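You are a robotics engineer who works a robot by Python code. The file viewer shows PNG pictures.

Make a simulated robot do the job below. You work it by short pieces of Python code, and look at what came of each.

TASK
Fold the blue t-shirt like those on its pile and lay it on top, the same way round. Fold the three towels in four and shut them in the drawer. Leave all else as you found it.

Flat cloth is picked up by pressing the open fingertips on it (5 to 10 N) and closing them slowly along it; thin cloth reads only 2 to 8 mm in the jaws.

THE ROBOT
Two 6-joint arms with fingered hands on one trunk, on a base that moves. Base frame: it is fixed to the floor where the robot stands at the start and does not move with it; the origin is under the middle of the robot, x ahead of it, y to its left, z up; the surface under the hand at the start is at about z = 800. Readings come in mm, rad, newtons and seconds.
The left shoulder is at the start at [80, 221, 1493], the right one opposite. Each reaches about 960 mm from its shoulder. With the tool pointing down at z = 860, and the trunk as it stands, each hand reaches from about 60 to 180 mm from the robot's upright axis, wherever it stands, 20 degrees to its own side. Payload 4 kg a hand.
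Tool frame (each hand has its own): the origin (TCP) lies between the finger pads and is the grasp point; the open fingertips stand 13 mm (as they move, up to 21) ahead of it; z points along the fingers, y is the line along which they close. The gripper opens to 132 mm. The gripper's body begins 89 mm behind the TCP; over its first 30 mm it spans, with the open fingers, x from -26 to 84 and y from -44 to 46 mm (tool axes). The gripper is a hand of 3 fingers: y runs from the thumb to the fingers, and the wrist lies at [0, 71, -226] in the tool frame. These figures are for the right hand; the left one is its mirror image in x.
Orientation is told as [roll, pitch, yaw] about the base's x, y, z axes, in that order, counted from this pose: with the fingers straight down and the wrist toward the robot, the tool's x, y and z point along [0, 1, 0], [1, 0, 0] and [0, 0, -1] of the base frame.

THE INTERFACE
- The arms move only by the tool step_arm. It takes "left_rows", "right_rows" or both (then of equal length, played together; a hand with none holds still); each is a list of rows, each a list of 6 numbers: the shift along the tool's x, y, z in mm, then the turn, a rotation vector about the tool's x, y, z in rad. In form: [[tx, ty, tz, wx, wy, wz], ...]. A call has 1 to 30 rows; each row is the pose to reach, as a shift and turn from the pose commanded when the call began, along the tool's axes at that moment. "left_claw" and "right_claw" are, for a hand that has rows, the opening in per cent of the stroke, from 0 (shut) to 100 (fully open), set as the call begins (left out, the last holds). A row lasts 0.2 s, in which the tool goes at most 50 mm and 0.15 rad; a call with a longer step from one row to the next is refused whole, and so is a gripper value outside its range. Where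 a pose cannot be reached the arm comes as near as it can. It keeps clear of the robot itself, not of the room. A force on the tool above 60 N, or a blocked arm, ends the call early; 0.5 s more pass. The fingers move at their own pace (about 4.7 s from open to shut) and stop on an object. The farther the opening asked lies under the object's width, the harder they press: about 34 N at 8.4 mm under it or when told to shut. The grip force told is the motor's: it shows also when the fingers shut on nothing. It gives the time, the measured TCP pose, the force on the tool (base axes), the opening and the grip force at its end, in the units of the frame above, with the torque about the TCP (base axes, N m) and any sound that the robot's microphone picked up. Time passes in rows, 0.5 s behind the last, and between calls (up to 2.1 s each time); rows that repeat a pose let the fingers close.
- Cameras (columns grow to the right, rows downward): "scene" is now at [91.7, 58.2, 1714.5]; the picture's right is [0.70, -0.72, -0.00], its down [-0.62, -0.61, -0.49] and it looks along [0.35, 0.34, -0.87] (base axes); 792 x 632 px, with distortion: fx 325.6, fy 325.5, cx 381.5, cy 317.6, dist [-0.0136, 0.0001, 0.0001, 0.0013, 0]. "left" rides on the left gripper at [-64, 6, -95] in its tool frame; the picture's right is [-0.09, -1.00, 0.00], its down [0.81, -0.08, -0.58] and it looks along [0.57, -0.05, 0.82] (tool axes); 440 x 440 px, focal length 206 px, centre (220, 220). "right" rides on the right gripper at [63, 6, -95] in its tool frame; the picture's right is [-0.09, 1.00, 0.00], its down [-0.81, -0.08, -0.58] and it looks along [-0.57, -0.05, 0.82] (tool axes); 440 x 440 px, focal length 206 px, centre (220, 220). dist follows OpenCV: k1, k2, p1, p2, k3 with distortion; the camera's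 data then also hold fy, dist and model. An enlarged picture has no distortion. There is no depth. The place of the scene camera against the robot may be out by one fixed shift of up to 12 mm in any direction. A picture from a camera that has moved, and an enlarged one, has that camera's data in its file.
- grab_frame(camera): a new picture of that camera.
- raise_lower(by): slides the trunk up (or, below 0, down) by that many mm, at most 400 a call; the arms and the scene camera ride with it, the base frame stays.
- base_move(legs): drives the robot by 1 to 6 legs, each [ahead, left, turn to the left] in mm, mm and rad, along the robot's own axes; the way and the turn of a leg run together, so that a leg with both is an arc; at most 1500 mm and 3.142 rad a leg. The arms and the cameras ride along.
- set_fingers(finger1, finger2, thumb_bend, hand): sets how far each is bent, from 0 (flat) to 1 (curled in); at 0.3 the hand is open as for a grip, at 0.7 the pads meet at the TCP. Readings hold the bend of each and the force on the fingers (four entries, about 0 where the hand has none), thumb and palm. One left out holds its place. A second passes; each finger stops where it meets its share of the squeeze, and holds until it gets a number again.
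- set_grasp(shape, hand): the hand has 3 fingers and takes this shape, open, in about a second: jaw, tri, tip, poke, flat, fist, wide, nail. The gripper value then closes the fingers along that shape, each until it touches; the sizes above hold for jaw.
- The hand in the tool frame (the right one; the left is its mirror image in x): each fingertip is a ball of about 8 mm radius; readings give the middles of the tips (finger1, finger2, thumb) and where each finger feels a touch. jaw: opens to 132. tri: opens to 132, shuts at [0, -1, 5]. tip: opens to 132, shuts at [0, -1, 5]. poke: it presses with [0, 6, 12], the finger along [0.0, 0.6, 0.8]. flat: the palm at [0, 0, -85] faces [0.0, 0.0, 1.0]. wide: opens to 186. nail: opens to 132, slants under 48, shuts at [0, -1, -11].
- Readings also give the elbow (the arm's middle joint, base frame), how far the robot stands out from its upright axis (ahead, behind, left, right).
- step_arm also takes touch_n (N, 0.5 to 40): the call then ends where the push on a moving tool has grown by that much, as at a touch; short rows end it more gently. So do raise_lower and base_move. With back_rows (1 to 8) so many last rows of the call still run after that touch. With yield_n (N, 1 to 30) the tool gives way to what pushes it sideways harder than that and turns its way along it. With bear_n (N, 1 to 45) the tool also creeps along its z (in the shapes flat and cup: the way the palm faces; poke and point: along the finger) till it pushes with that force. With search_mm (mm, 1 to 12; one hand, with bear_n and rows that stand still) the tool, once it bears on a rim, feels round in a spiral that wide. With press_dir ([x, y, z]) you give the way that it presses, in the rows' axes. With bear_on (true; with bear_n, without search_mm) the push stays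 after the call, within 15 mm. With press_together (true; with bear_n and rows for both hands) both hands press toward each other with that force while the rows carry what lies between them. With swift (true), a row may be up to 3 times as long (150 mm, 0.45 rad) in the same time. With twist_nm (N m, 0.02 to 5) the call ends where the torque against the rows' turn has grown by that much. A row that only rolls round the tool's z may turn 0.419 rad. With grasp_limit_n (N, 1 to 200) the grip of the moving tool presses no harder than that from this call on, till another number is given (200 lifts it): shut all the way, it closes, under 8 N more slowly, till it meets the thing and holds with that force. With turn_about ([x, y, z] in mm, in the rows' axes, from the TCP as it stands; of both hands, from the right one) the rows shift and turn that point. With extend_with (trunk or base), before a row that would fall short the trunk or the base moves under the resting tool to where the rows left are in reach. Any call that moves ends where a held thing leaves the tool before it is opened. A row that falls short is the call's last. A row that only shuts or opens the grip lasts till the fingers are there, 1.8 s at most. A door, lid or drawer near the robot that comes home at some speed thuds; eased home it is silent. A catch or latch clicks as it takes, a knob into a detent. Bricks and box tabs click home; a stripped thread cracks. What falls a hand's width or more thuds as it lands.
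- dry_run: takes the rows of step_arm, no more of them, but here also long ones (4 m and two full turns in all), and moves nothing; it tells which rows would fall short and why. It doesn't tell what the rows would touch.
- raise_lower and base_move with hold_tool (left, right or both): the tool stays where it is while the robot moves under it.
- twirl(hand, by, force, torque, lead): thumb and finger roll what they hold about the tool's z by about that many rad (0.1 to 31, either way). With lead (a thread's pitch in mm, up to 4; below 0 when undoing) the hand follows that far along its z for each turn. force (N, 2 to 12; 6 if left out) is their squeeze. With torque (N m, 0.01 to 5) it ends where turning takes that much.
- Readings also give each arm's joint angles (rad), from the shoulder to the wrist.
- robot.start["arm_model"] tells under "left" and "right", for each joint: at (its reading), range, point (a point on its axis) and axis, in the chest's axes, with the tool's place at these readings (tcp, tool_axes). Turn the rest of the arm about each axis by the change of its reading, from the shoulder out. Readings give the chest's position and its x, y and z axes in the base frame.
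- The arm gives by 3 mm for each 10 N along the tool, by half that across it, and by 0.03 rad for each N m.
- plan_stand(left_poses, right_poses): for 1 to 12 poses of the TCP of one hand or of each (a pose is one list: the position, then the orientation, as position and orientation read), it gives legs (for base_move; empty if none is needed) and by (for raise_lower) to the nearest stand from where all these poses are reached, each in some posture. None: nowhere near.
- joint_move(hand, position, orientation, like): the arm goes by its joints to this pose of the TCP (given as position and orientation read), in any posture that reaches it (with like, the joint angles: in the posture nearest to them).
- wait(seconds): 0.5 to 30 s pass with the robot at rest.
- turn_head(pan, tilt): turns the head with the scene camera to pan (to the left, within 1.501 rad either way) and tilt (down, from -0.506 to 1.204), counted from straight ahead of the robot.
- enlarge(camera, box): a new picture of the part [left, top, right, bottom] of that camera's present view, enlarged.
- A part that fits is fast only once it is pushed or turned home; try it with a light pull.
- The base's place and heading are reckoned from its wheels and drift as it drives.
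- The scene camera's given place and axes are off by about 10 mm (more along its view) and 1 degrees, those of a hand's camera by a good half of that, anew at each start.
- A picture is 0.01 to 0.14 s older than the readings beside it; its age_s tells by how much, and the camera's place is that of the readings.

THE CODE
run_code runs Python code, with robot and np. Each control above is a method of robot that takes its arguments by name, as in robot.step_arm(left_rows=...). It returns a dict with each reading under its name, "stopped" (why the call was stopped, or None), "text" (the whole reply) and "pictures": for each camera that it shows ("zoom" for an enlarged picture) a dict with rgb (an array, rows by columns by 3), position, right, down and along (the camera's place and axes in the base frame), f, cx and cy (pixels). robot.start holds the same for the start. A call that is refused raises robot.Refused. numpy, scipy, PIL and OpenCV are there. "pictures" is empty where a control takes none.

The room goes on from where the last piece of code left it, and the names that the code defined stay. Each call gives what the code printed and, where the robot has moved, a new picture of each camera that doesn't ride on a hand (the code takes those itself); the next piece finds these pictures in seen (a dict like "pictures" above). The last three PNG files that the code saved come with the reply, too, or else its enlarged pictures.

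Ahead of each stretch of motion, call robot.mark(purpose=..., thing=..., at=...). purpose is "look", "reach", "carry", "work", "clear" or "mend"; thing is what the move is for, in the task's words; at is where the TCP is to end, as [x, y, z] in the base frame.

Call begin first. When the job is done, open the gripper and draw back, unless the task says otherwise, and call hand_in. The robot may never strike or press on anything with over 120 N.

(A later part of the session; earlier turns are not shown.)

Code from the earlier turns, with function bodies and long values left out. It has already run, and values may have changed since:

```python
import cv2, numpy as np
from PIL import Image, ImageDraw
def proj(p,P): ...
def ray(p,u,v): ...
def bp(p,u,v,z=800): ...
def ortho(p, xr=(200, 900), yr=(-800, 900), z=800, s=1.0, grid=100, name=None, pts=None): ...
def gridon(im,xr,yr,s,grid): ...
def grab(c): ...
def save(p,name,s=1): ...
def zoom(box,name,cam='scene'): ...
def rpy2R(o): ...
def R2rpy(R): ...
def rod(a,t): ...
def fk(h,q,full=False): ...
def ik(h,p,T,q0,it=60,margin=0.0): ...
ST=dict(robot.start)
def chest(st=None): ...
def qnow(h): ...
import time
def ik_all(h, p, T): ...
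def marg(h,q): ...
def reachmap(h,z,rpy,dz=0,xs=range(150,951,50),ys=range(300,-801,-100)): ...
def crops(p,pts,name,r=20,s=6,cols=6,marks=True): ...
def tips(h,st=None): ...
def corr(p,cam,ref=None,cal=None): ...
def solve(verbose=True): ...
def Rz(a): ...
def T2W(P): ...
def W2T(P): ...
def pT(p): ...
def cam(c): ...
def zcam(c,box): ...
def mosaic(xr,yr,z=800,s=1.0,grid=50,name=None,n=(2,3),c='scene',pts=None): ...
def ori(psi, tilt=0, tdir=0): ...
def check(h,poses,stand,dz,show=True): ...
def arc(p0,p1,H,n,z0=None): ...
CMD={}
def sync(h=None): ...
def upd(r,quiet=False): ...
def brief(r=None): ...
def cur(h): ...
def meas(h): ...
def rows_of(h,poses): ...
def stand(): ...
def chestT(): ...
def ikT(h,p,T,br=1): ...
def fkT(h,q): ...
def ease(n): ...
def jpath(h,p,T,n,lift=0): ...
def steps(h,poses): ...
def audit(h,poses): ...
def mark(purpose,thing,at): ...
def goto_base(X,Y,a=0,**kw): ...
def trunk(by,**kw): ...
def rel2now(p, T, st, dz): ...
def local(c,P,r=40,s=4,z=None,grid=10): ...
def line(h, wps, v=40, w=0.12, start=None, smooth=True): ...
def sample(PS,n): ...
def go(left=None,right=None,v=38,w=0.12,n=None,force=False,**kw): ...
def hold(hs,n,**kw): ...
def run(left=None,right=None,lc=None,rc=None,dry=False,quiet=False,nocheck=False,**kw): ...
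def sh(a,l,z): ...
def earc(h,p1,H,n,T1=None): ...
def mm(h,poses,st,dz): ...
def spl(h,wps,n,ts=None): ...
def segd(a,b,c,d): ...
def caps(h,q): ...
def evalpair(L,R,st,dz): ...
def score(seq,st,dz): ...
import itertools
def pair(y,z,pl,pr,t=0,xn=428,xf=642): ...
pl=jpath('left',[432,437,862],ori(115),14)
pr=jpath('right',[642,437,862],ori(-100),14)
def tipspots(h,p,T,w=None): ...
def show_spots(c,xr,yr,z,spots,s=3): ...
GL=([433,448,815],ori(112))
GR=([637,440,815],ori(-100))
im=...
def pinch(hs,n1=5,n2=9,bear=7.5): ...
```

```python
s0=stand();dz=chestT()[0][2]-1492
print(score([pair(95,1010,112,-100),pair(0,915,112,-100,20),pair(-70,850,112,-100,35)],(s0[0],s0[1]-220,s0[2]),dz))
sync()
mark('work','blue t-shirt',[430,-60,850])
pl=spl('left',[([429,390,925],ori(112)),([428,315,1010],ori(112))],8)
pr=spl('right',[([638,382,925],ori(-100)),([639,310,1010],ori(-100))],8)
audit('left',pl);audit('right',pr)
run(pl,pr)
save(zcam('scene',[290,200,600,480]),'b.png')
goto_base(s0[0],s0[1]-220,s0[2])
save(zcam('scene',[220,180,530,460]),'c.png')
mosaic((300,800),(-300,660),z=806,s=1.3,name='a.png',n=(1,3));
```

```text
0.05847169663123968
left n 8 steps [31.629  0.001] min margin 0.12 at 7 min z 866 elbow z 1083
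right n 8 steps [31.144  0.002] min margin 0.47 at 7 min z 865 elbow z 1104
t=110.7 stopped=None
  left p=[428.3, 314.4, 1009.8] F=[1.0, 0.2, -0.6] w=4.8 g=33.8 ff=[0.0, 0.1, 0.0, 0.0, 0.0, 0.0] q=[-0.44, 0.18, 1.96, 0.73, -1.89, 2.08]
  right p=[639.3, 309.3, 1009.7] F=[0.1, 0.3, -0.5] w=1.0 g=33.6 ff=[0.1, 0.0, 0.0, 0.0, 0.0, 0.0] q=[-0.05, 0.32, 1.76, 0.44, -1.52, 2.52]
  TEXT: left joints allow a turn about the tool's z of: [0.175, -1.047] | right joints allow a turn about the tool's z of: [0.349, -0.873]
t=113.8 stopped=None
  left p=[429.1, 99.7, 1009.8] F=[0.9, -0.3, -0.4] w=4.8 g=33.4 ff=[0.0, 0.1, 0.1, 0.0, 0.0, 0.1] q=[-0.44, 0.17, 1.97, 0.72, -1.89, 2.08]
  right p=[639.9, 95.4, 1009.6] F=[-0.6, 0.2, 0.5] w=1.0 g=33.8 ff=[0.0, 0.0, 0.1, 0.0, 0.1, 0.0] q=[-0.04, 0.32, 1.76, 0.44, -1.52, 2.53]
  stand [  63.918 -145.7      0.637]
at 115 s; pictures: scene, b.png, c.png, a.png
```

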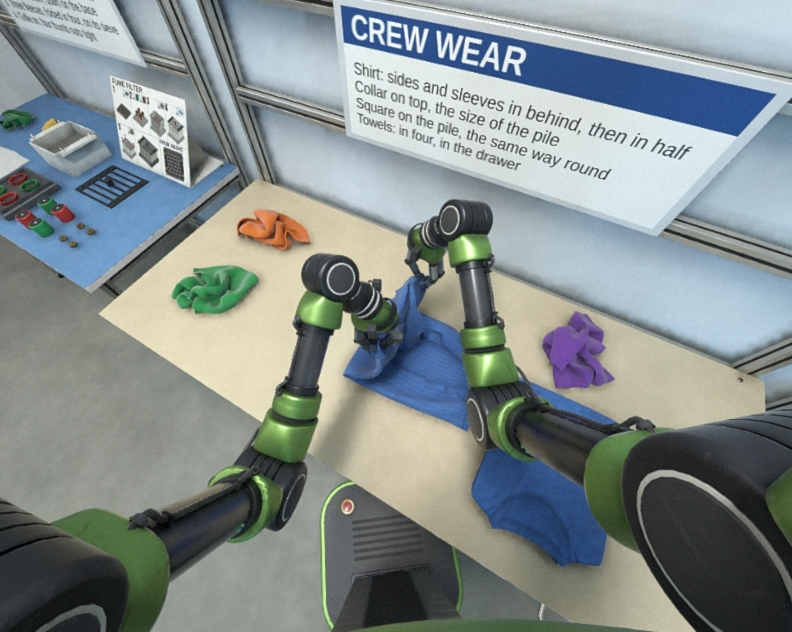

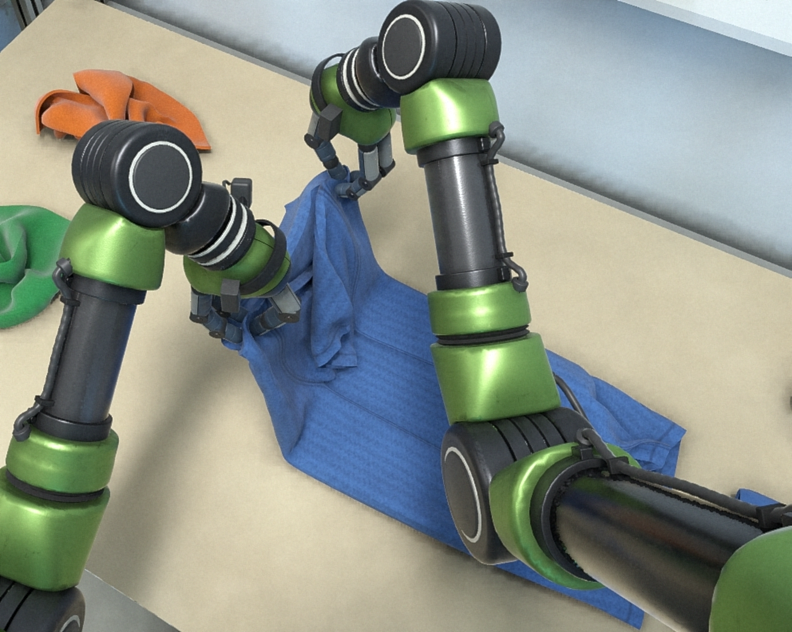

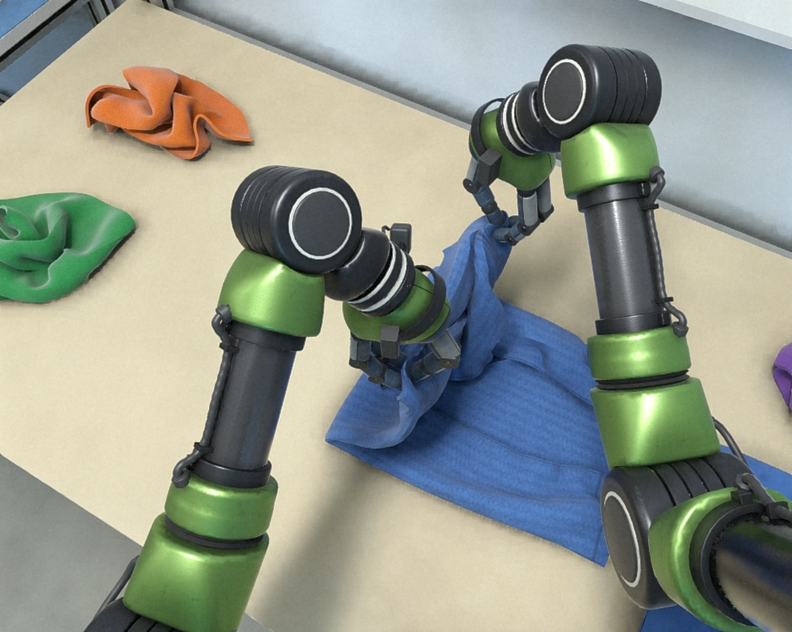

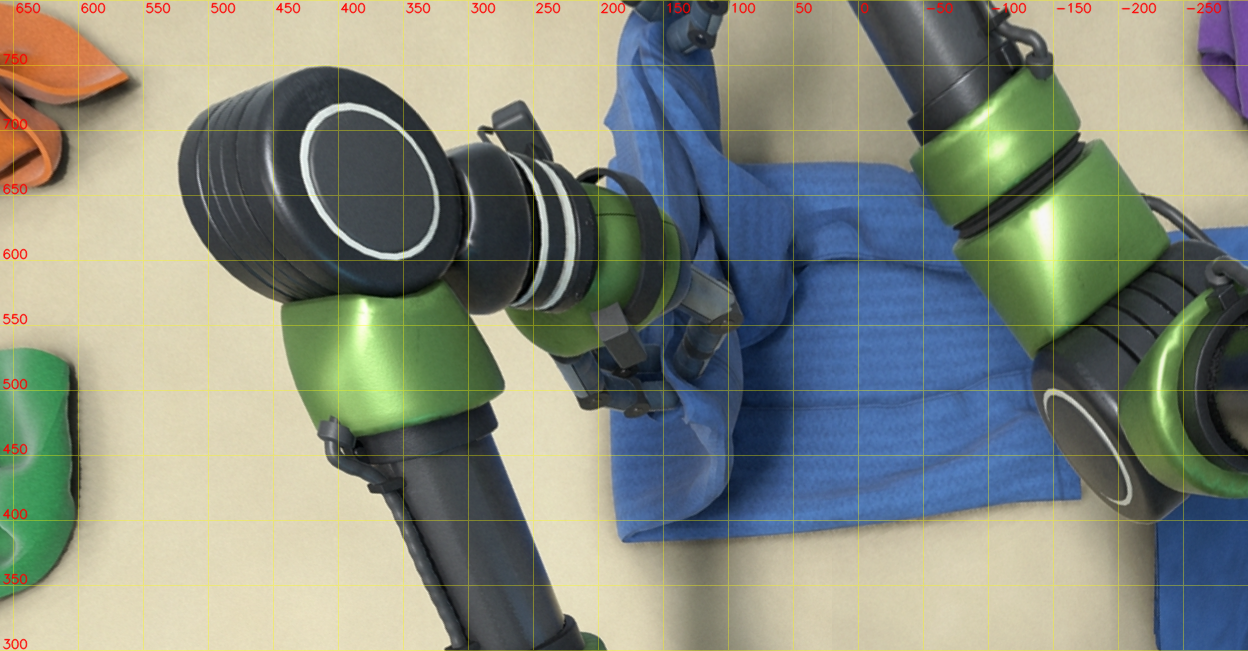

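```python
save(grab('left'),'b.png',1.8);save(grab('right'),'c.png',1.8);save(zcam('scene',[335,260,465,390]),'a.png')
```

```text
at 115 s; pictures: b.png, c.png, a.png
```

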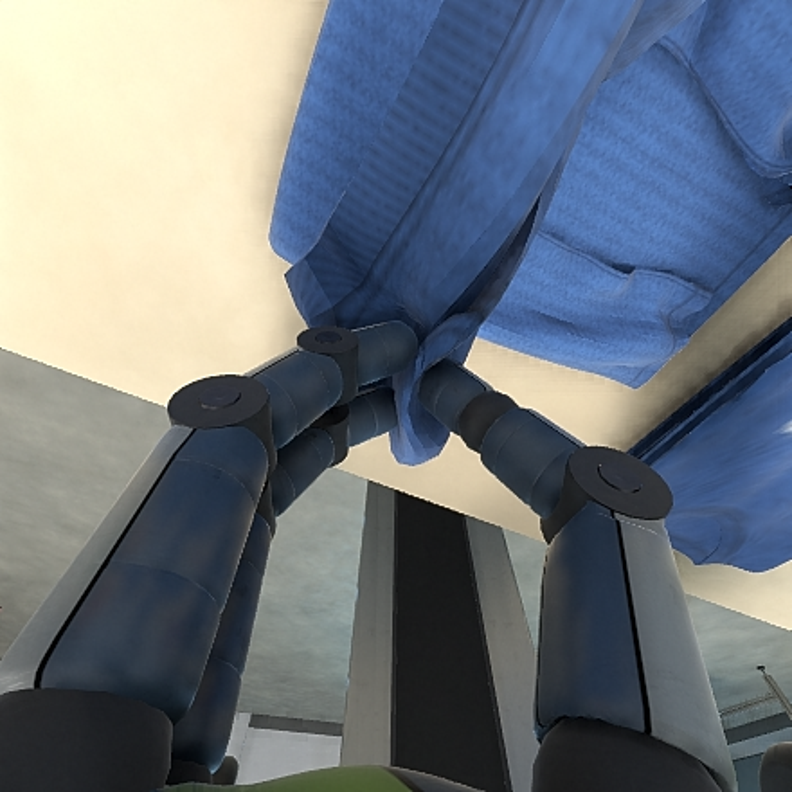

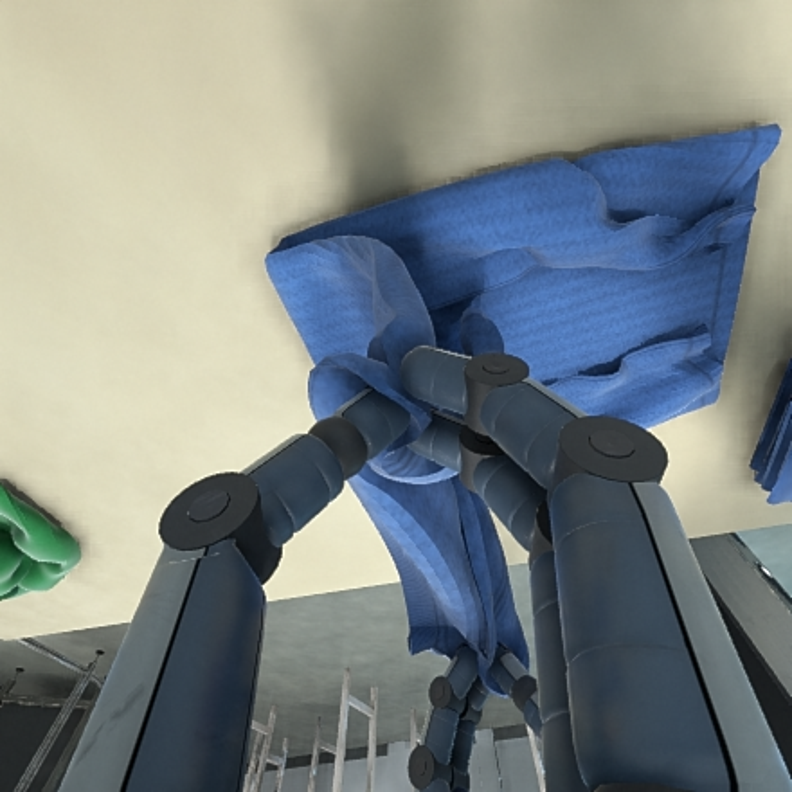

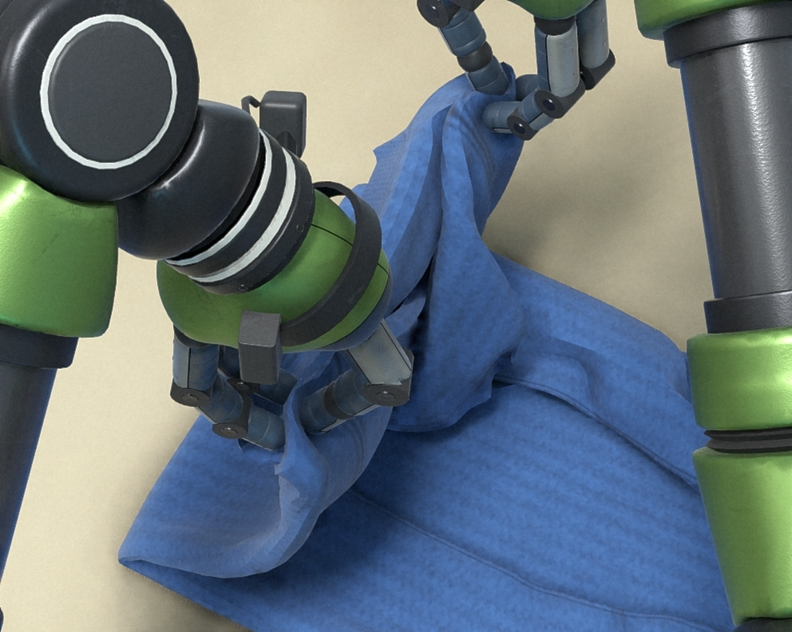

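```python
s0=stand()
for t in (20,30,40,50):
    print(t,evalpair(([428,-60,856],ori(115,t,90)),([640,-66,860],ori(-100,t,90)),s0,dz)[:2],evalpair(([428,20,935],ori(115,t/2,90)),([640,15,935],ori(-100,t/2,90)),s0,dz)[:2])
pl=spl('left',[([428,20,935],ori(113,18,90)),([428,-58,856],ori(115,40,90))],11)
pr=spl('right',[([641,15,935],ori(-100,18,90)),([642,-64,858],ori(-100,40,90))],11)
audit('left',pl);audit('right',pr)
run(pl,pr)
mosaic((300,800),(-300,360),z=812,s=1.5,name='a.png',n=(1,2));
save(grab('left'),'b.png',1.5);save(grab('right'),'c.png',1.5)
```

```text
20 (np.float64(0.48561310695714566), np.float64(46.67258777360615)) (np.float64(0.4079418166388247), np.float64(82.3347983231364))
30 (np.float64(0.4814026773197222), np.float64(32.347931406910845)) (np.float64(0.40330786917583117), np.float64(79.02205055867577))
40 (np.float64(0.4463973114573675), np.float64(11.799276635390385)) (np.float64(0.39822729473529206), np.float64(75.09658044806591))
50 (np.float64(0.37487027688556274), np.float64(-16.76425823474078)) (np.float64(0.3929967707140236), np.float64(70.54549261224616))
left n 11 steps [24.55   0.084] min margin 0.15 at 0 min z 856 elbow z 1078
right n 11 steps [24.518  0.084] min margin 0.50 at 0 min z 858 elbow z 1071
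t=118.0 stopped=None
  left p=[428.0, -58.9, 856.0] F=[2.0, 1.0, -0.4] w=4.8 g=34.0 ff=[0.0, 0.1, 0.0, 0.0, 0.0, 0.1] q=[-1.17, 0.22, 1.4, -0.18, -1.41, 2.45]
  right p=[642.7, -65.4, 858.4] F=[-0.8, 2.2, 0.6] w=1.0 g=34.5 ff=[0.0, 0.0, 0.1, 0.1, 0.0, 0.1] q=[0.61, -0.01, 1.44, 1.41, -1.41, 1.57]
  TEXT: left joints allow a turn about the tool's z of: [1.222, -0.524] | right joints allow a turn about the tool's z of: [1.047, -1.047]
at 118 s; pictures: scene, a.png, b.png, c.png
```

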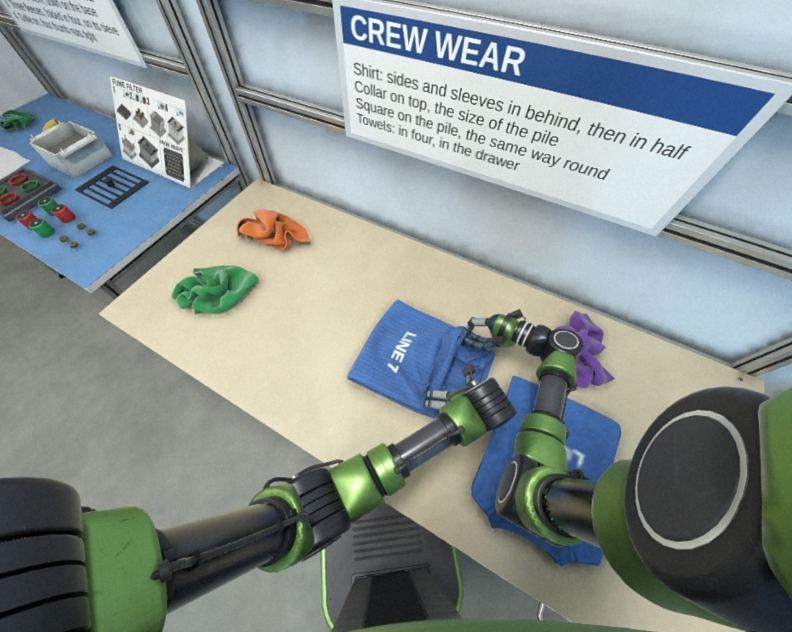

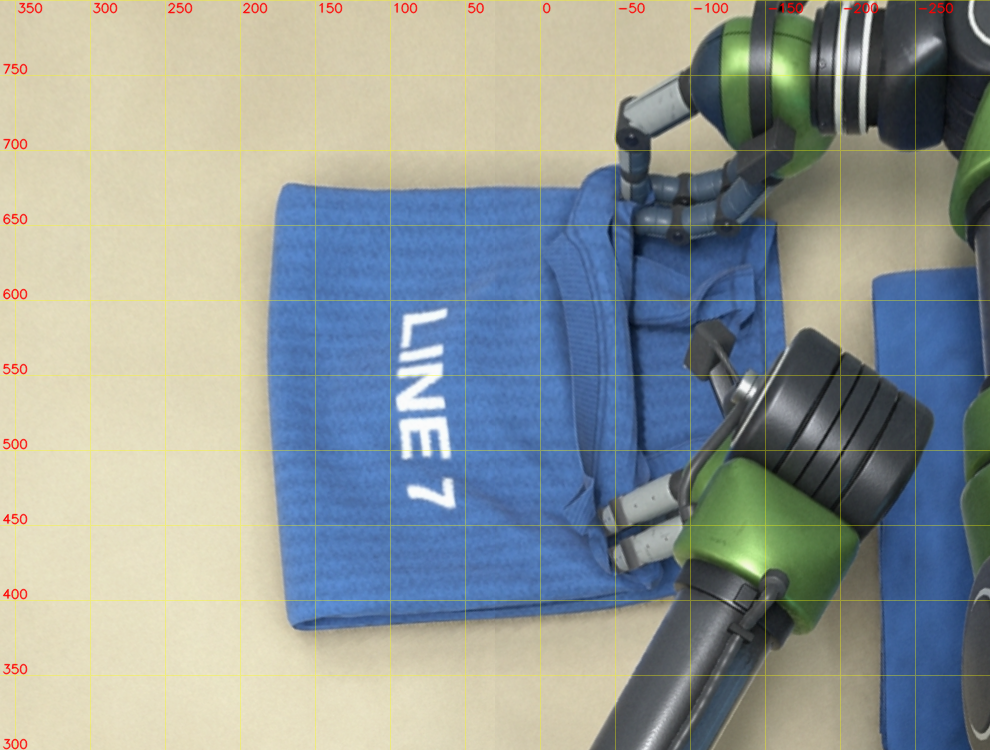

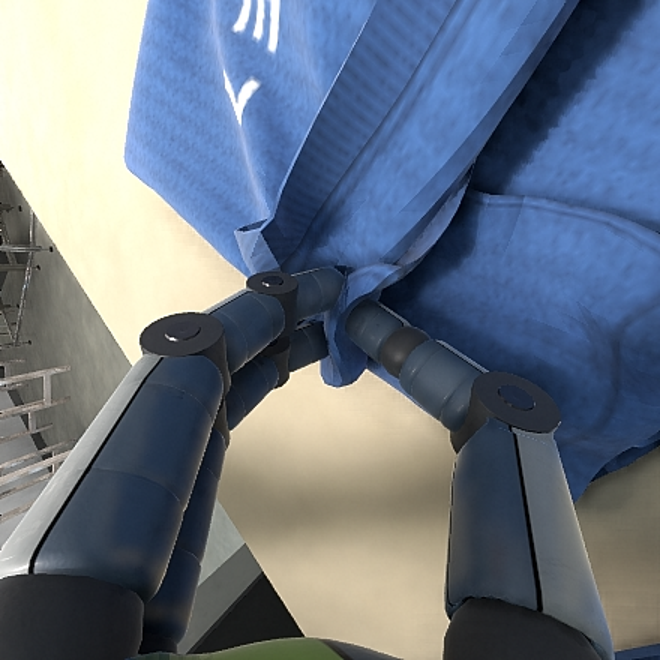

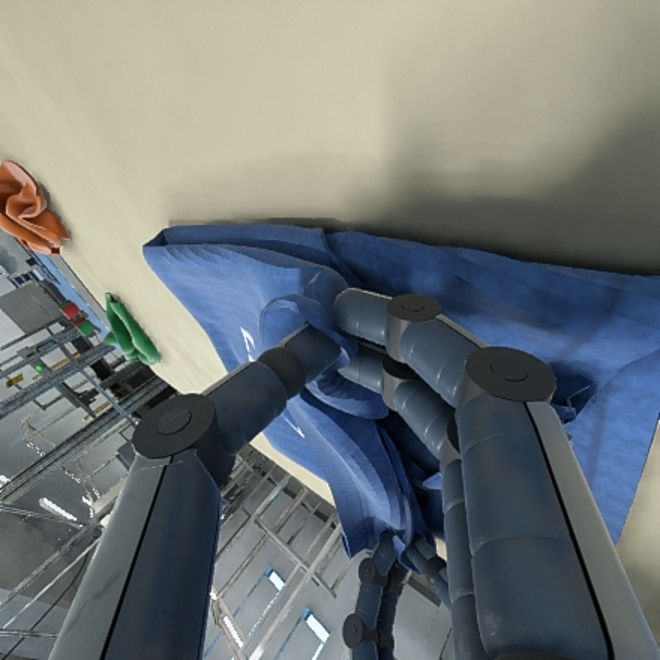

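```python
print(evalpair(([428,-104,852],ori(115,30,90)),([642,-110,853],ori(-100,40,90)),s0,dz)[:2],evalpair(([428,-150,870],ori(115,15,90)),([642,-155,870],ori(-100,30,90)),s0,dz)[:2])
go([([428,-104,852],ori(115,32,90))],[([642,-110,853],ori(-100,42,90))],n=5)
mosaic((300,800),(-300,360),z=825,s=1.5,name='a.png',n=(1,2));
```

```text
(np.float64(0.45110907937012334), np.float64(17.555409630267462)) (np.float64(0.4322409400957983), np.float64(21.400515451235265))
left n 5 steps [11.248  0.034] min margin 0.52 at 4 min z 852 elbow z 1090
right n 5 steps [11.272  0.009] min margin 0.48 at 4 min z 853 elbow z 1072
t=120.3 stopped=None
  left p=[427.8, -104.3, 851.4] F=[1.9, 1.2, 0.1] w=4.8 g=33.9 ff=[0.1, 0.0, 0.0, 0.0, 0.0, 0.0] q=[-1.2, 0.24, 1.39, -0.07, -1.36, 2.49]
  right p=[642.3, -110.4, 852.9] F=[-0.8, 2.1, 0.4] w=1.0 g=34.2 ff=[0.0, 0.0, 0.1, 0.0, 0.0, 0.1] q=[0.74, 0.01, 1.39, 1.43, -1.54, 1.52]
  TEXT: left joints allow a turn about the tool's z of: [1.396, -0.349] | right joints allow a turn about the tool's z of: [1.222, -0.873]
at 121 s; pictures: scene, a.png
```

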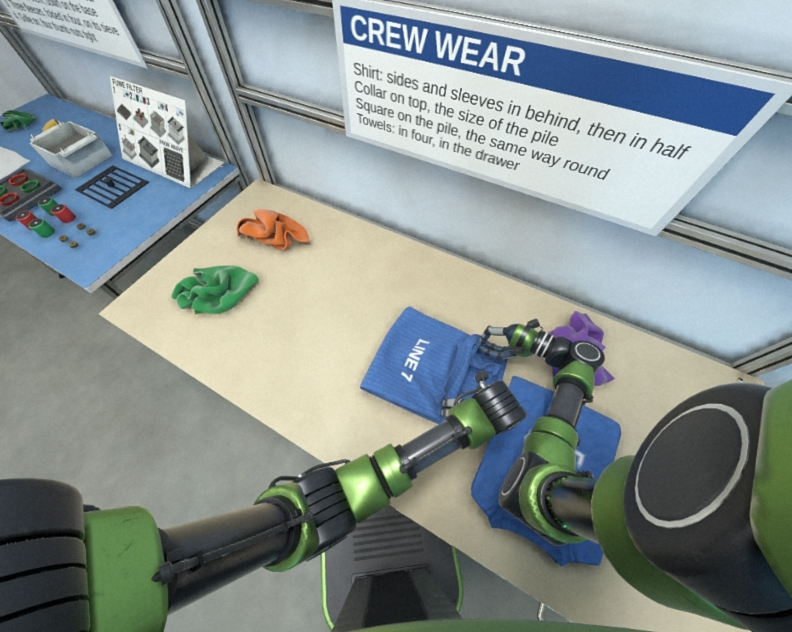

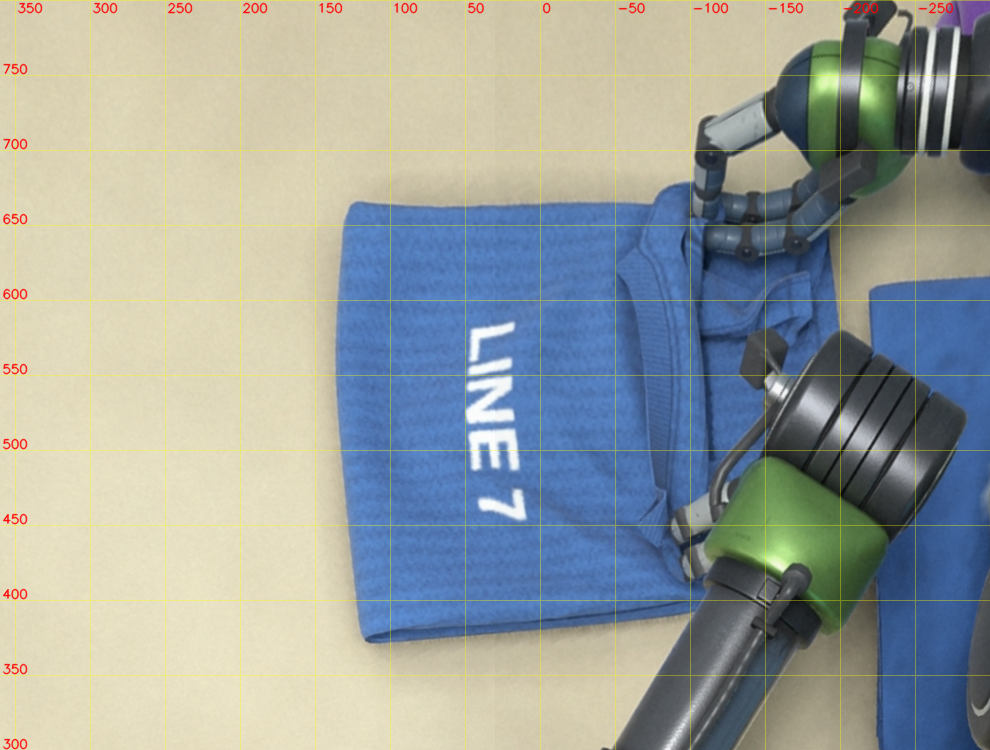

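```python
for z,y in ((1040,83),(1085,75)):
    for t in (0,10):
        print(z,t,evalpair(([426,y,z],ori(120,t,20)),([642,y-5,z],ori(-100,t,20)),s0,dz)[:2])
print(evalpair(([424,-150,852],ori(115,22,90)),([642,-156,853],ori(-100,40,90)),s0,dz)[:2])
mark('mend','blue t-shirt',[424,-150,852])
pl=spl('left',[([427,-15,942],ori(117,15,90)),([426,78,1035],ori(120,6,40)),([425,76,1084],ori(120,8,20)),([424,20,1027],ori(119,8,60)),([424,-62,944],ori(117,15,90)),([424,-150,853],ori(115,23,90))],26,ts=[0,1.2,2.4,3.1,3.9,5,6.2])
pr=spl('right',[([642,-21,942],ori(-100,20,90)),([642,72,1035],ori(-100,6,40)),([643,70,1084],ori(-100,8,20)),([644,14,1027],ori(-100,10,60)),([644,-68,944],ori(-100,24,90)),([644,-156,854],ori(-100,40,90))],26,ts=[0,1.2,2.4,3.1,3.9,5,6.2])
audit('left',pl);audit('right',pr)
run(pl,pr)
mosaic((300,800),(-300,360),z=825,s=1.5,name='a.png',n=(1,2));
save(grab('left'),'b.png',1.5);save(grab('right'),'c.png',1.5)
```

```text
1040 0 (np.float64(0.14082867634587437), np.float64(101.69204234126809))
1040 10 (np.float64(0.2651017314653721), np.float64(95.54953042346727))
1085 0 (np.float64(0.0501057143329906), np.float64(94.40614454863478))
1085 10 (np.float64(0.1619506505580055), np.float64(91.54696299112751))
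(np.float64(0.38566482238117783), np.float64(12.227942518126625))
left n 26 steps [36.059  0.059] min margin 0.14 at 12 min z 853 elbow z 1078
right n 26 steps [36.059  0.075] min margin 0.38 at 25 min z 854 elbow z 1071
t=126.7 stopped=None
  left p=[424.0, -150.4, 852.3] F=[2.2, 0.9, 0.4] w=4.8 g=33.9 ff=[0.1, 0.0, 0.0, 0.1, 0.0, 0.0] q=[-1.22, 0.25, 1.41, 0.05, -1.3, 2.52]
  right p=[644.8, -156.8, 854.6] F=[-0.5, 2.3, 0.7] w=1.0 g=34.0 ff=[0.0, 0.1, 0.0, 0.1, 0.0, 0.0] q=[0.85, 0.02, 1.4, 1.38, -1.64, 1.51]
  TEXT: left joints allow a turn about the tool's z of: [1.571, -0.349] | right joints allow a turn about the tool's z of: [1.222, -0.524]
at 127 s; pictures: scene, a.png, b.png, c.png
```

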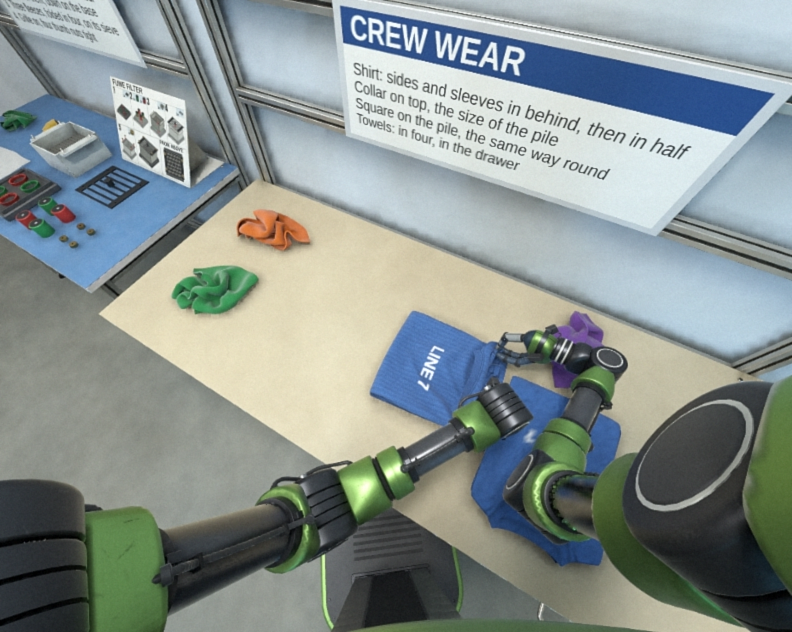

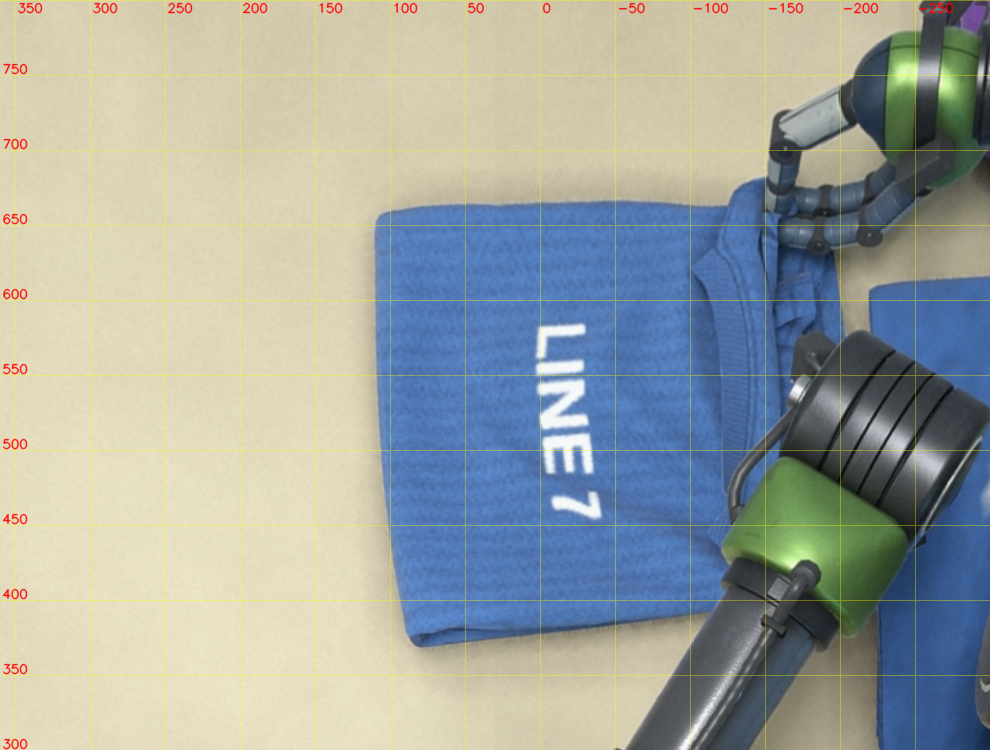

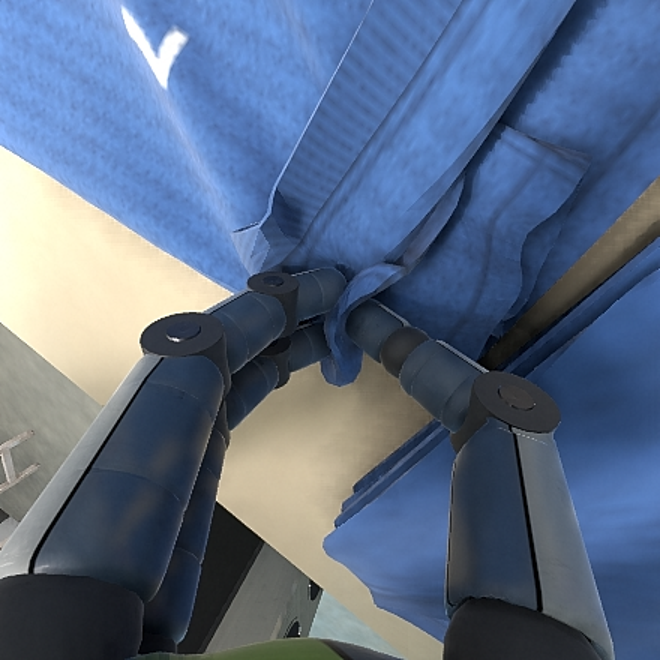

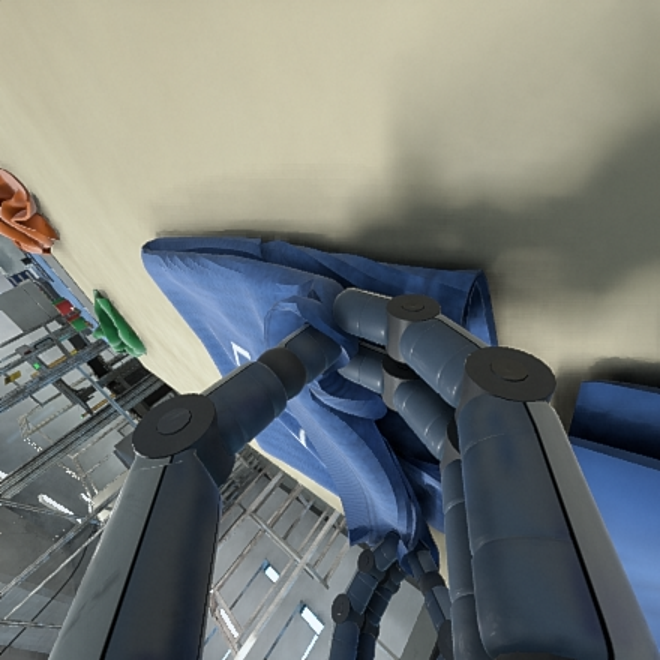

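```python
mark('clear','blue t-shirt',[424,-150,940])
pl=spl('left',[([424,-154,855],ori(115,22,90)),([424,-166,868],ori(115,18,90)),([424,-168,905],ori(115,10,90)),([424,-120,950],ori(115,0,90))],12)
pr=spl('right',[([644,-160,856],ori(-100,39,90)),([644,-172,868],ori(-100,32,90)),([644,-174,905],ori(-100,18,90)),([644,-126,950],ori(-100,0,90))],12)
audit('left',pl);audit('right',pr)
run(pl,pr,lc=26,rc=26)
mosaic((300,800),(-300,360),z=825,s=1.5,name='a.png',n=(1,2));
save(grab('left'),'b.png',1.5);save(grab('right'),'c.png',1.5)
```

```text
left n 12 steps [21.59   0.057] min margin 0.49 at 4 min z 853 elbow z 1081
right n 12 steps [21.59   0.103] min margin 0.36 at 11 min z 854 elbow z 1071
t=130.2 stopped=None
  left p=[424.1, -120.2, 949.2] F=[0.6, -0.2, 0.2] w=36.2 g=0.1 ff=[0.1, 0.0, 0.0, 0.0, 0.0, 0.1] q=[-0.97, 0.13, 1.83, 0.48, -1.45, 2.41]
  right p=[645.0, -126.4, 950.5] F=[0.3, -0.2, 0.0] w=34.9 g=0.1 ff=[0.1, 0.0, 0.0, 0.0, 0.0, 0.0] q=[0.44, 0.03, 1.96, 0.65, -1.66, 2.12]
  TEXT: left joints allow a turn about the tool's z of: [1.047, -0.524] | right joints allow a turn about the tool's z of: [0.873, -0.524]
at 130 s; pictures: scene, a.png, b.png, c.png
```

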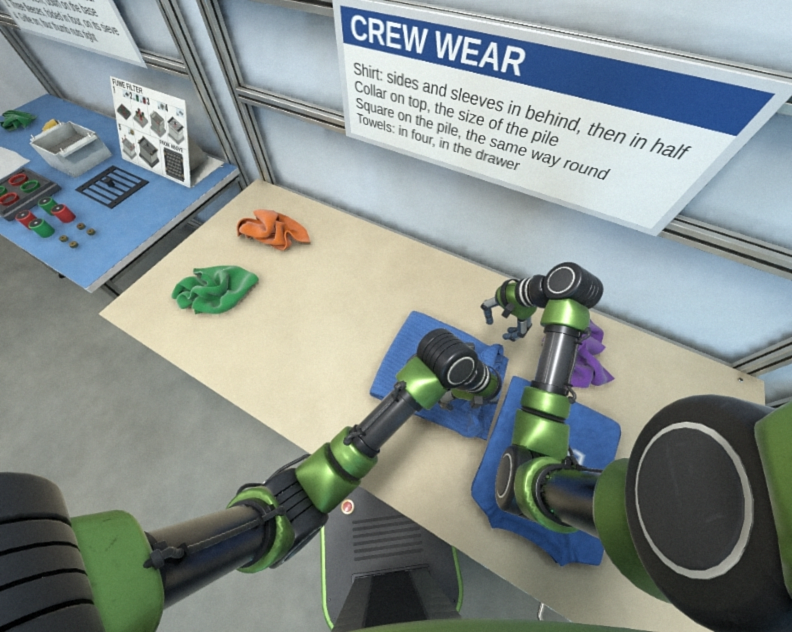

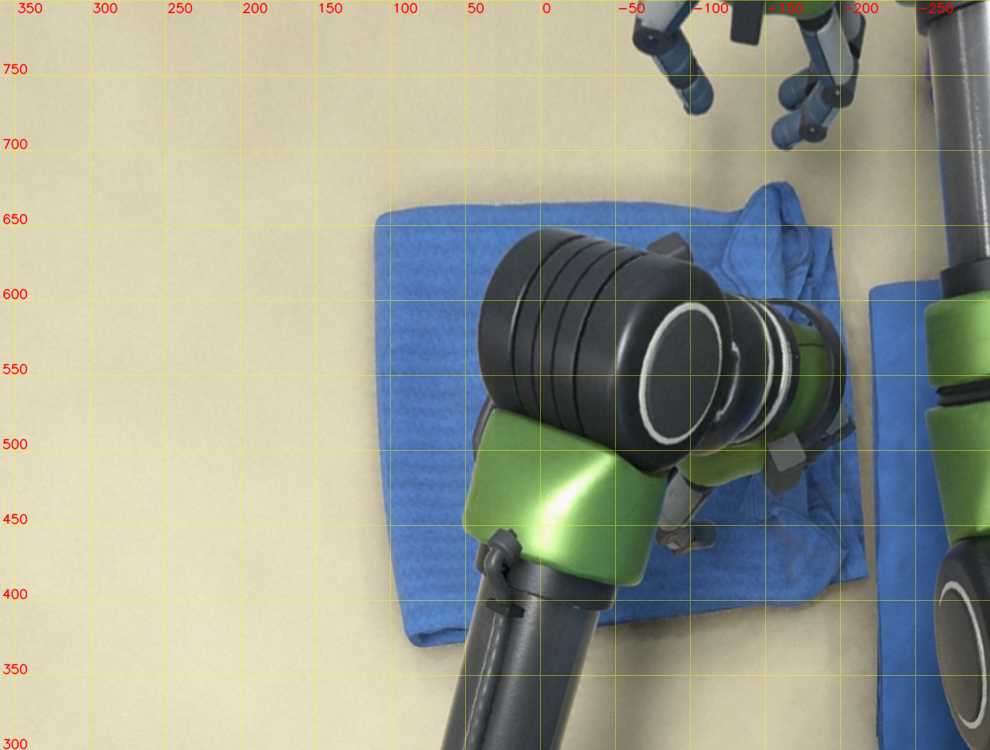

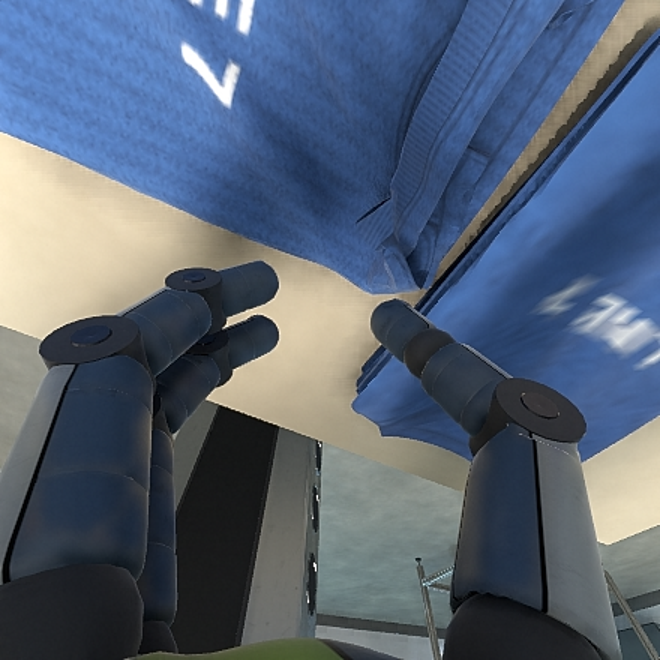

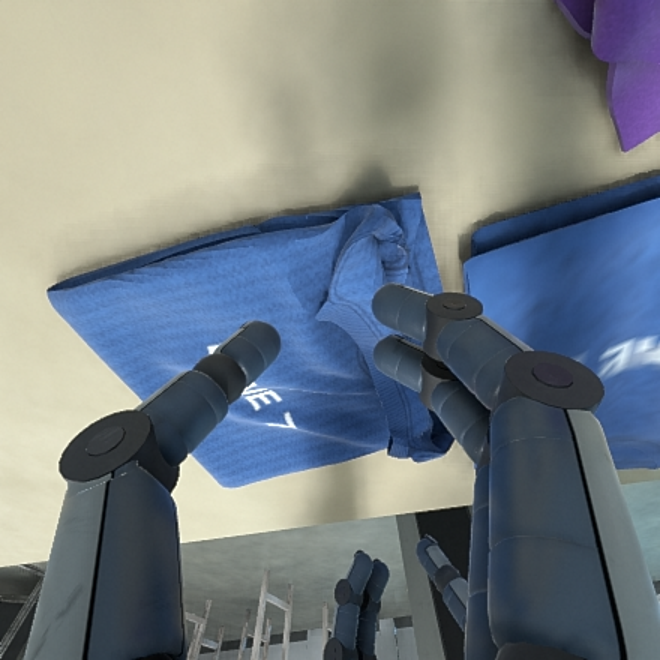

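```python
def ev(L,R,st,dz,show=False):
    m,d,Q=evalpair(L,R,st,dz)
    if show and Q: print(np.round(Q['left'],2),np.round(Q['right'],2))
    return round(float(m),2),int(d)
s0=stand();dz=chestT()[0][2]-1492;print(s0,dz)
for pl_,pr_ in ((-85,-75),(-95,-70),(-85,-65),(-100,-60)):
    print(pl_,pr_,'pick',ev(([412,48,818],ori(pl_)),([620,62,818],ori(pr_)),s0,dz),
      'lift',[ev(([412,y,1160],ori(pl_,t,90)),([620,y+14,1160],ori(pr_,t,90)),s0,dz) for y,t in((48,0),(48,20),(100,25))],
      'hang',[ev(([300,-252,1150],ori(pl_-94,t,0)),([300,-460,1150],ori(pr_-94,t,0)),(-190,Y,0),-90) for Y,t in((-200,10),(-240,10))],
      'end',[ev(([552,-252,865],ori(pl_-94)),([552,-460,865],ori(pr_-94)),(-190,Y,0),-90) for Y in(-200,-240)])
for pl_,pr_ in ((95,-75),(110,-70),(125,-60)):
  for d2 in (0,50,95):
    print(pl_,pr_,d2,'pick',ev(([412,48,818],ori(pl_)),([620,62,818],ori(pr_)),s0,dz),
      'lift',[ev(([412,y,1160],ori(pl_,t,90)),([620,y+14,1160],ori(pr_,t,90)),s0,dz) for y,t in((48,0),(48,20),(100,25))],
      'hang',[ev(([300,-252,1150],ori(pl_-94,t,0)),([300,-460,1150],ori(pr_-94,t/3,0)),(-190,Y,0),d2) for Y,t in((-240,40),(-240,60))],
      'end',[ev(([552,-252,865],ori(pl_-94,t)),([552,-460,865],ori(pr_-94)),(X,-240,0),d2) for X,t in((-50,0),(0,0),(50,0),(-50,15))])
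```

```text
[  63.93  -145.6      0.637] -44.799999999999955
-85 -75 pick (0.24, 12) lift [(-0.39, 0), (-0.24, 0), (-0.13, 0)] hang [(0.03, 96), (-0.02, 96)] end [(-9.0, 0), (0.02, 97)]
-95 -70 pick (0.34, 20) lift [(-0.32, 0), (-0.16, 0), (-0.05, 63)] hang [(0.09, 103), (0.03, 103)] end [(-9.0, 0), (0.04, 103)]
-85 -65 pick (0.24, 15) lift [(-0.39, 0), (-0.24, 0), (-0.13, 0)] hang [(0.07, 101), (0.08, 101)] end [(-9.0, 0), (0.02, 101)]
-100 -60 pick (0.36, 27) lift [(-0.28, 0), (-0.12, 0), (-0.01, 71)] hang [(0.05, 109), (-0.01, 109)] end [(-9.0, 0), (0.0, 110)]
95 -75 0 pick (0.4, 79) lift [(-0.26, 0), (-0.4, 0), (-0.46, 0)] hang [(-0.38, 0), (-0.02, 89)] end [(-9.0, 0), (-0.03, 79), (-0.02, 79), (0.08, 80)]
95 -75 50 pick (0.4, 79) lift [(-0.26, 0), (-0.4, 0), (-0.46, 0)] hang [(-0.24, 0), (0.09, 89)] end [(-9.0, 0), (-9.0, 0), (0.03, 79), (-9.0, 0)]
95 -75 95 pick (0.4, 79) lift [(-0.26, 0), (-0.4, 0), (-0.46, 0)] hang [(-0.11, 0), (0.12, 90)] end [(-9.0, 0), (-9.0, 0), (-9.0, 0), (-9.0, 0)]
110 -70 0 pick (0.38, 85) lift [(-0.16, 0), (-0.29, 0), (-0.33, 0)] hang [(-0.28, 0), (0.1, 89)] end [(-9.0, 0), (0.04, 85), (0.04, 85), (0.12, 83)]
110 -70 50 pick (0.38, 85) lift [(-0.16, 0), (-0.29, 0), (-0.33, 0)] hang [(-0.13, 0), (0.19, 89)] end [(-9.0, 0), (-9.0, 0), (0.08, 85), (-9.0, 0)]
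110 -70 95 pick (0.38, 85) lift [(-0.16, 0), (-0.29, 0), (-0.33, 0)] hang [(0.0, 84), (0.24, 89)] end [(-9.0, 0), (-9.0, 0), (-9.0, 0), (-9.0, 0)]
125 -60 0 pick (0.36, 96) lift [(-0.14, 0), (-0.18, 0), (-0.21, 0)] hang [(-0.13, 0), (0.12, 95)] end [(-9.0, 0), (0.11, 95), (0.13, 95), (0.17, 92)]
125 -60 50 pick (0.36, 96) lift [(-0.14, 0), (-0.18, 0), (-0.21, 0)] hang [(0.01, 92), (0.2, 95)] end [(-9.0, 0), (-9.0, 0), (0.14, 95), (-0.02, 92)]
125 -60 95 pick (0.36, 96) lift [(-0.14, 0), (-0.18, 0), (-0.21, 0)] hang [(0.14, 92), (0.29, 95)] end [(-9.0, 0), (-9.0, 0), (-9.0, 0), (-9.0, 0)]
at 130 s; pictures: none, as the robot has not moved
```

```python
res=[];t0=time.time()
for (pl_,pr_),al,X,Y,d2 in itertools.product(((105,-80),(115,-75)),(-0.9,-0.7,-0.5,-0.3),(-100,-50,0,50),(-120,-60,0,60),(0,50,95)):
    e=score([(([552,-252,865],ori(pl_-94)),([552,-460,865],ori(pr_-94)))],(X,Y,al),d2)
    if e<0.03: continue
    best=max((score([(([290,-252,1150],ori(pl_-94,t,0)),([290,-460,1150],ori(pr_-94,t2,0))),(([420,-252,1010],ori(pl_-94,t/2,0)),([420,-460,1010],ori(pr_-94,t2/2,0)))],(X,Y,al),d2),t,t2) for t,t2 in((0,0),(20,0),(35,0),(20,15),(35,15)))
    res.append((round(float(min(e,best[0])),2),round(float(e),2),best[1:],pl_,pr_,al,X,Y,d2))
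print(time.time()-t0)
for r in sorted(res,reverse=True)[:14]:print(r)
for d2 in (50,95): print([ev(([412,y,1160],ori(108,t,20)),([620,y+14,1160],ori(-78,t,20)),s0,d2) for y,t in((48,0),(48,10),(0,0),(0,10))])
```

```text
0.47809839248657227
(0.08, 0.12, (35, 0), 115, -75, -0.5, 50, -120, 95)
(-0.04, 0.13, (35, 15), 105, -80, -0.5, 50, -120, 95)
(-0.07, 0.18, (35, 15), 115, -75, -0.5, 50, -60, 50)
(-0.07, 0.1, (35, 15), 115, -75, -0.7, 50, -120, 50)
(-0.08, 0.22, (35, 15), 115, -75, -0.5, 50, -120, 50)
(-0.08, 0.15, (35, 15), 115, -75, -0.3, 50, -120, 50)
(-0.09, 0.09, (35, 15), 115, -75, -0.5, 0, -120, 50)
(-0.15, 0.19, (0, 0), 115, -75, -0.5, 50, 0, 0)
(-0.17, 0.08, (0, 0), 115, -75, -0.7, 50, 0, 0)
(-0.18, 0.15, (35, 15), 105, -80, -0.5, 50, -60, 50)
(-0.18, 0.09, (35, 15), 105, -80, -0.7, 50, -120, 50)
(-0.2, 0.16, (35, 15), 105, -80, -0.5, 50, -120, 50)
(-0.2, 0.11, (35, 15), 105, -80, -0.3, 50, -120, 50)
(-0.21, 0.1, (35, 15), 105, -80, -0.5, 0, -120, 50)
[(0.01, 84), (0.12, 81), (0.07, 69), (0.17, 68)]
[(0.11, 84), (0.23, 81), (0.17, 75), (0.29, 75)]
at 130 s; pictures: none, as the robot has not moved
```

```python
res=[]
pl_,pr_=108,-78
for al,X,Y in itertools.product((-0.7,-0.5,-0.3),(-200,-150,-100),(-200,-140,-80)):
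    best=max((score([(([290,-252,1150],ori(pl_-94,t,0)),([290,-460,1150],ori(pr_-94,t2,0))),(([400,-252,1030],ori(pl_-94,t*.7,0)),([400,-460,1030],ori(pr_-94,t2*.7,0)))],(X,Y,al),95),t,t2) for t,t2 in((0,0),(20,0),(35,0),(20,15),(35,15),(45,20)))
    e=max((score([(([400,-252,1030],ori(pl_-94,best[1]*.7,0)),([400,-460,1030],ori(pr_-94,best[2]*.7,0))),(([552,-252,865],ori(pl_-94)),([552,-460,865],ori(pr_-94)))],(X2,Y2,al),d2),X2,Y2,d2) for X2,Y2,d2 in itertools.product((30,60,90),(-180,-140,-100,-60),(50,95)))
    res.append((round(float(min(best[0],e[0])),2),round(float(best[0]),2),best[1:],al,X,Y,round(float(e[0]),2),e[1:]))
for r in sorted(res,reverse=True)[:10]:print(r)
```

```text
(0.12, 0.12, (45, 20), -0.3, -200, -80, 0.12, (30, -180, 50))
(0.11, 0.11, (45, 20), -0.5, -100, -200, 0.19, (90, -100, 95))
(0.1, 0.1, (45, 20), -0.3, -150, -80, 0.12, (30, -180, 50))
(0.1, 0.1, (45, 20), -0.7, -100, -140, 0.18, (90, -60, 50))
(0.09, 0.09, (45, 20), -0.5, -150, -200, 0.19, (90, -100, 95))
(0.09, 0.09, (45, 20), -0.5, -200, -80, 0.19, (90, -100, 95))
(0.09, 0.09, (45, 20), -0.7, -150, -140, 0.18, (90, -60, 50))
(0.09, 0.09, (45, 20), -0.7, -200, -200, 0.18, (90, -60, 50))
(0.08, 0.08, (45, 20), -0.3, -100, -80, 0.12, (30, -180, 50))
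(0.08, 0.08, (45, 20), -0.3, -100, -200, 0.12, (30, -180, 50))
at 130 s; pictures: none, as the robot has not moved
```

```python
mark('reach','blue t-shirt',[412,46,822])
GL=([412,46,815],ori(108));GR=([622,58,815],ori(-78))
pl=spl('left',[([416,-10,925],ori(110)),([412,46,868],ori(108))],8);pr=spl('right',[([630,-5,925],ori(-85)),([622,58,868],ori(-78))],8)
audit('left',pl);audit('right',pr)
run(pl,pr,lc=43,rc=43)
im=np.hstack([show_spots('left',(340,500),(-30,130),822,tipspots('left',*GL)),show_spots('right',(540,700),(-30,130),822,tipspots('right',*GR))]);Image.fromarray(im).save('b.png')
mosaic((300,800),(-300,360),z=825,s=1.5,name='a.png',n=(1,2));
```

```text
left n 8 steps [31.378  0.026] min margin 0.42 at 4 min z 868 elbow z 1074
right n 8 steps [34.46   0.079] min margin 0.37 at 0 min z 868 elbow z 1074
t=132.6 stopped=None
  left p=[411.0, 46.0, 867.4] F=[0.3, -0.3, 0.2] w=57.0 g=0.0 ff=[0.0, 0.0, 0.1, 0.0, 0.0, 0.0] q=[-0.56, 0.03, 1.71, 0.68, -1.56, 1.86]
  right p=[622.2, 57.8, 868.2] F=[0.2, 0.0, -0.2] w=56.3 g=0.1 ff=[0.1, 0.0, 0.0, 0.1, 0.0, 0.0] q=[0.03, 0.2, 1.5, 0.64, -1.42, 1.96]
  TEXT: left joints allow a turn about the tool's z of: [0.698, -1.047] | right joints allow a turn about the tool's z of: [0.873, -1.047]
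at 133 s; pictures: scene, b.png, a.png
```

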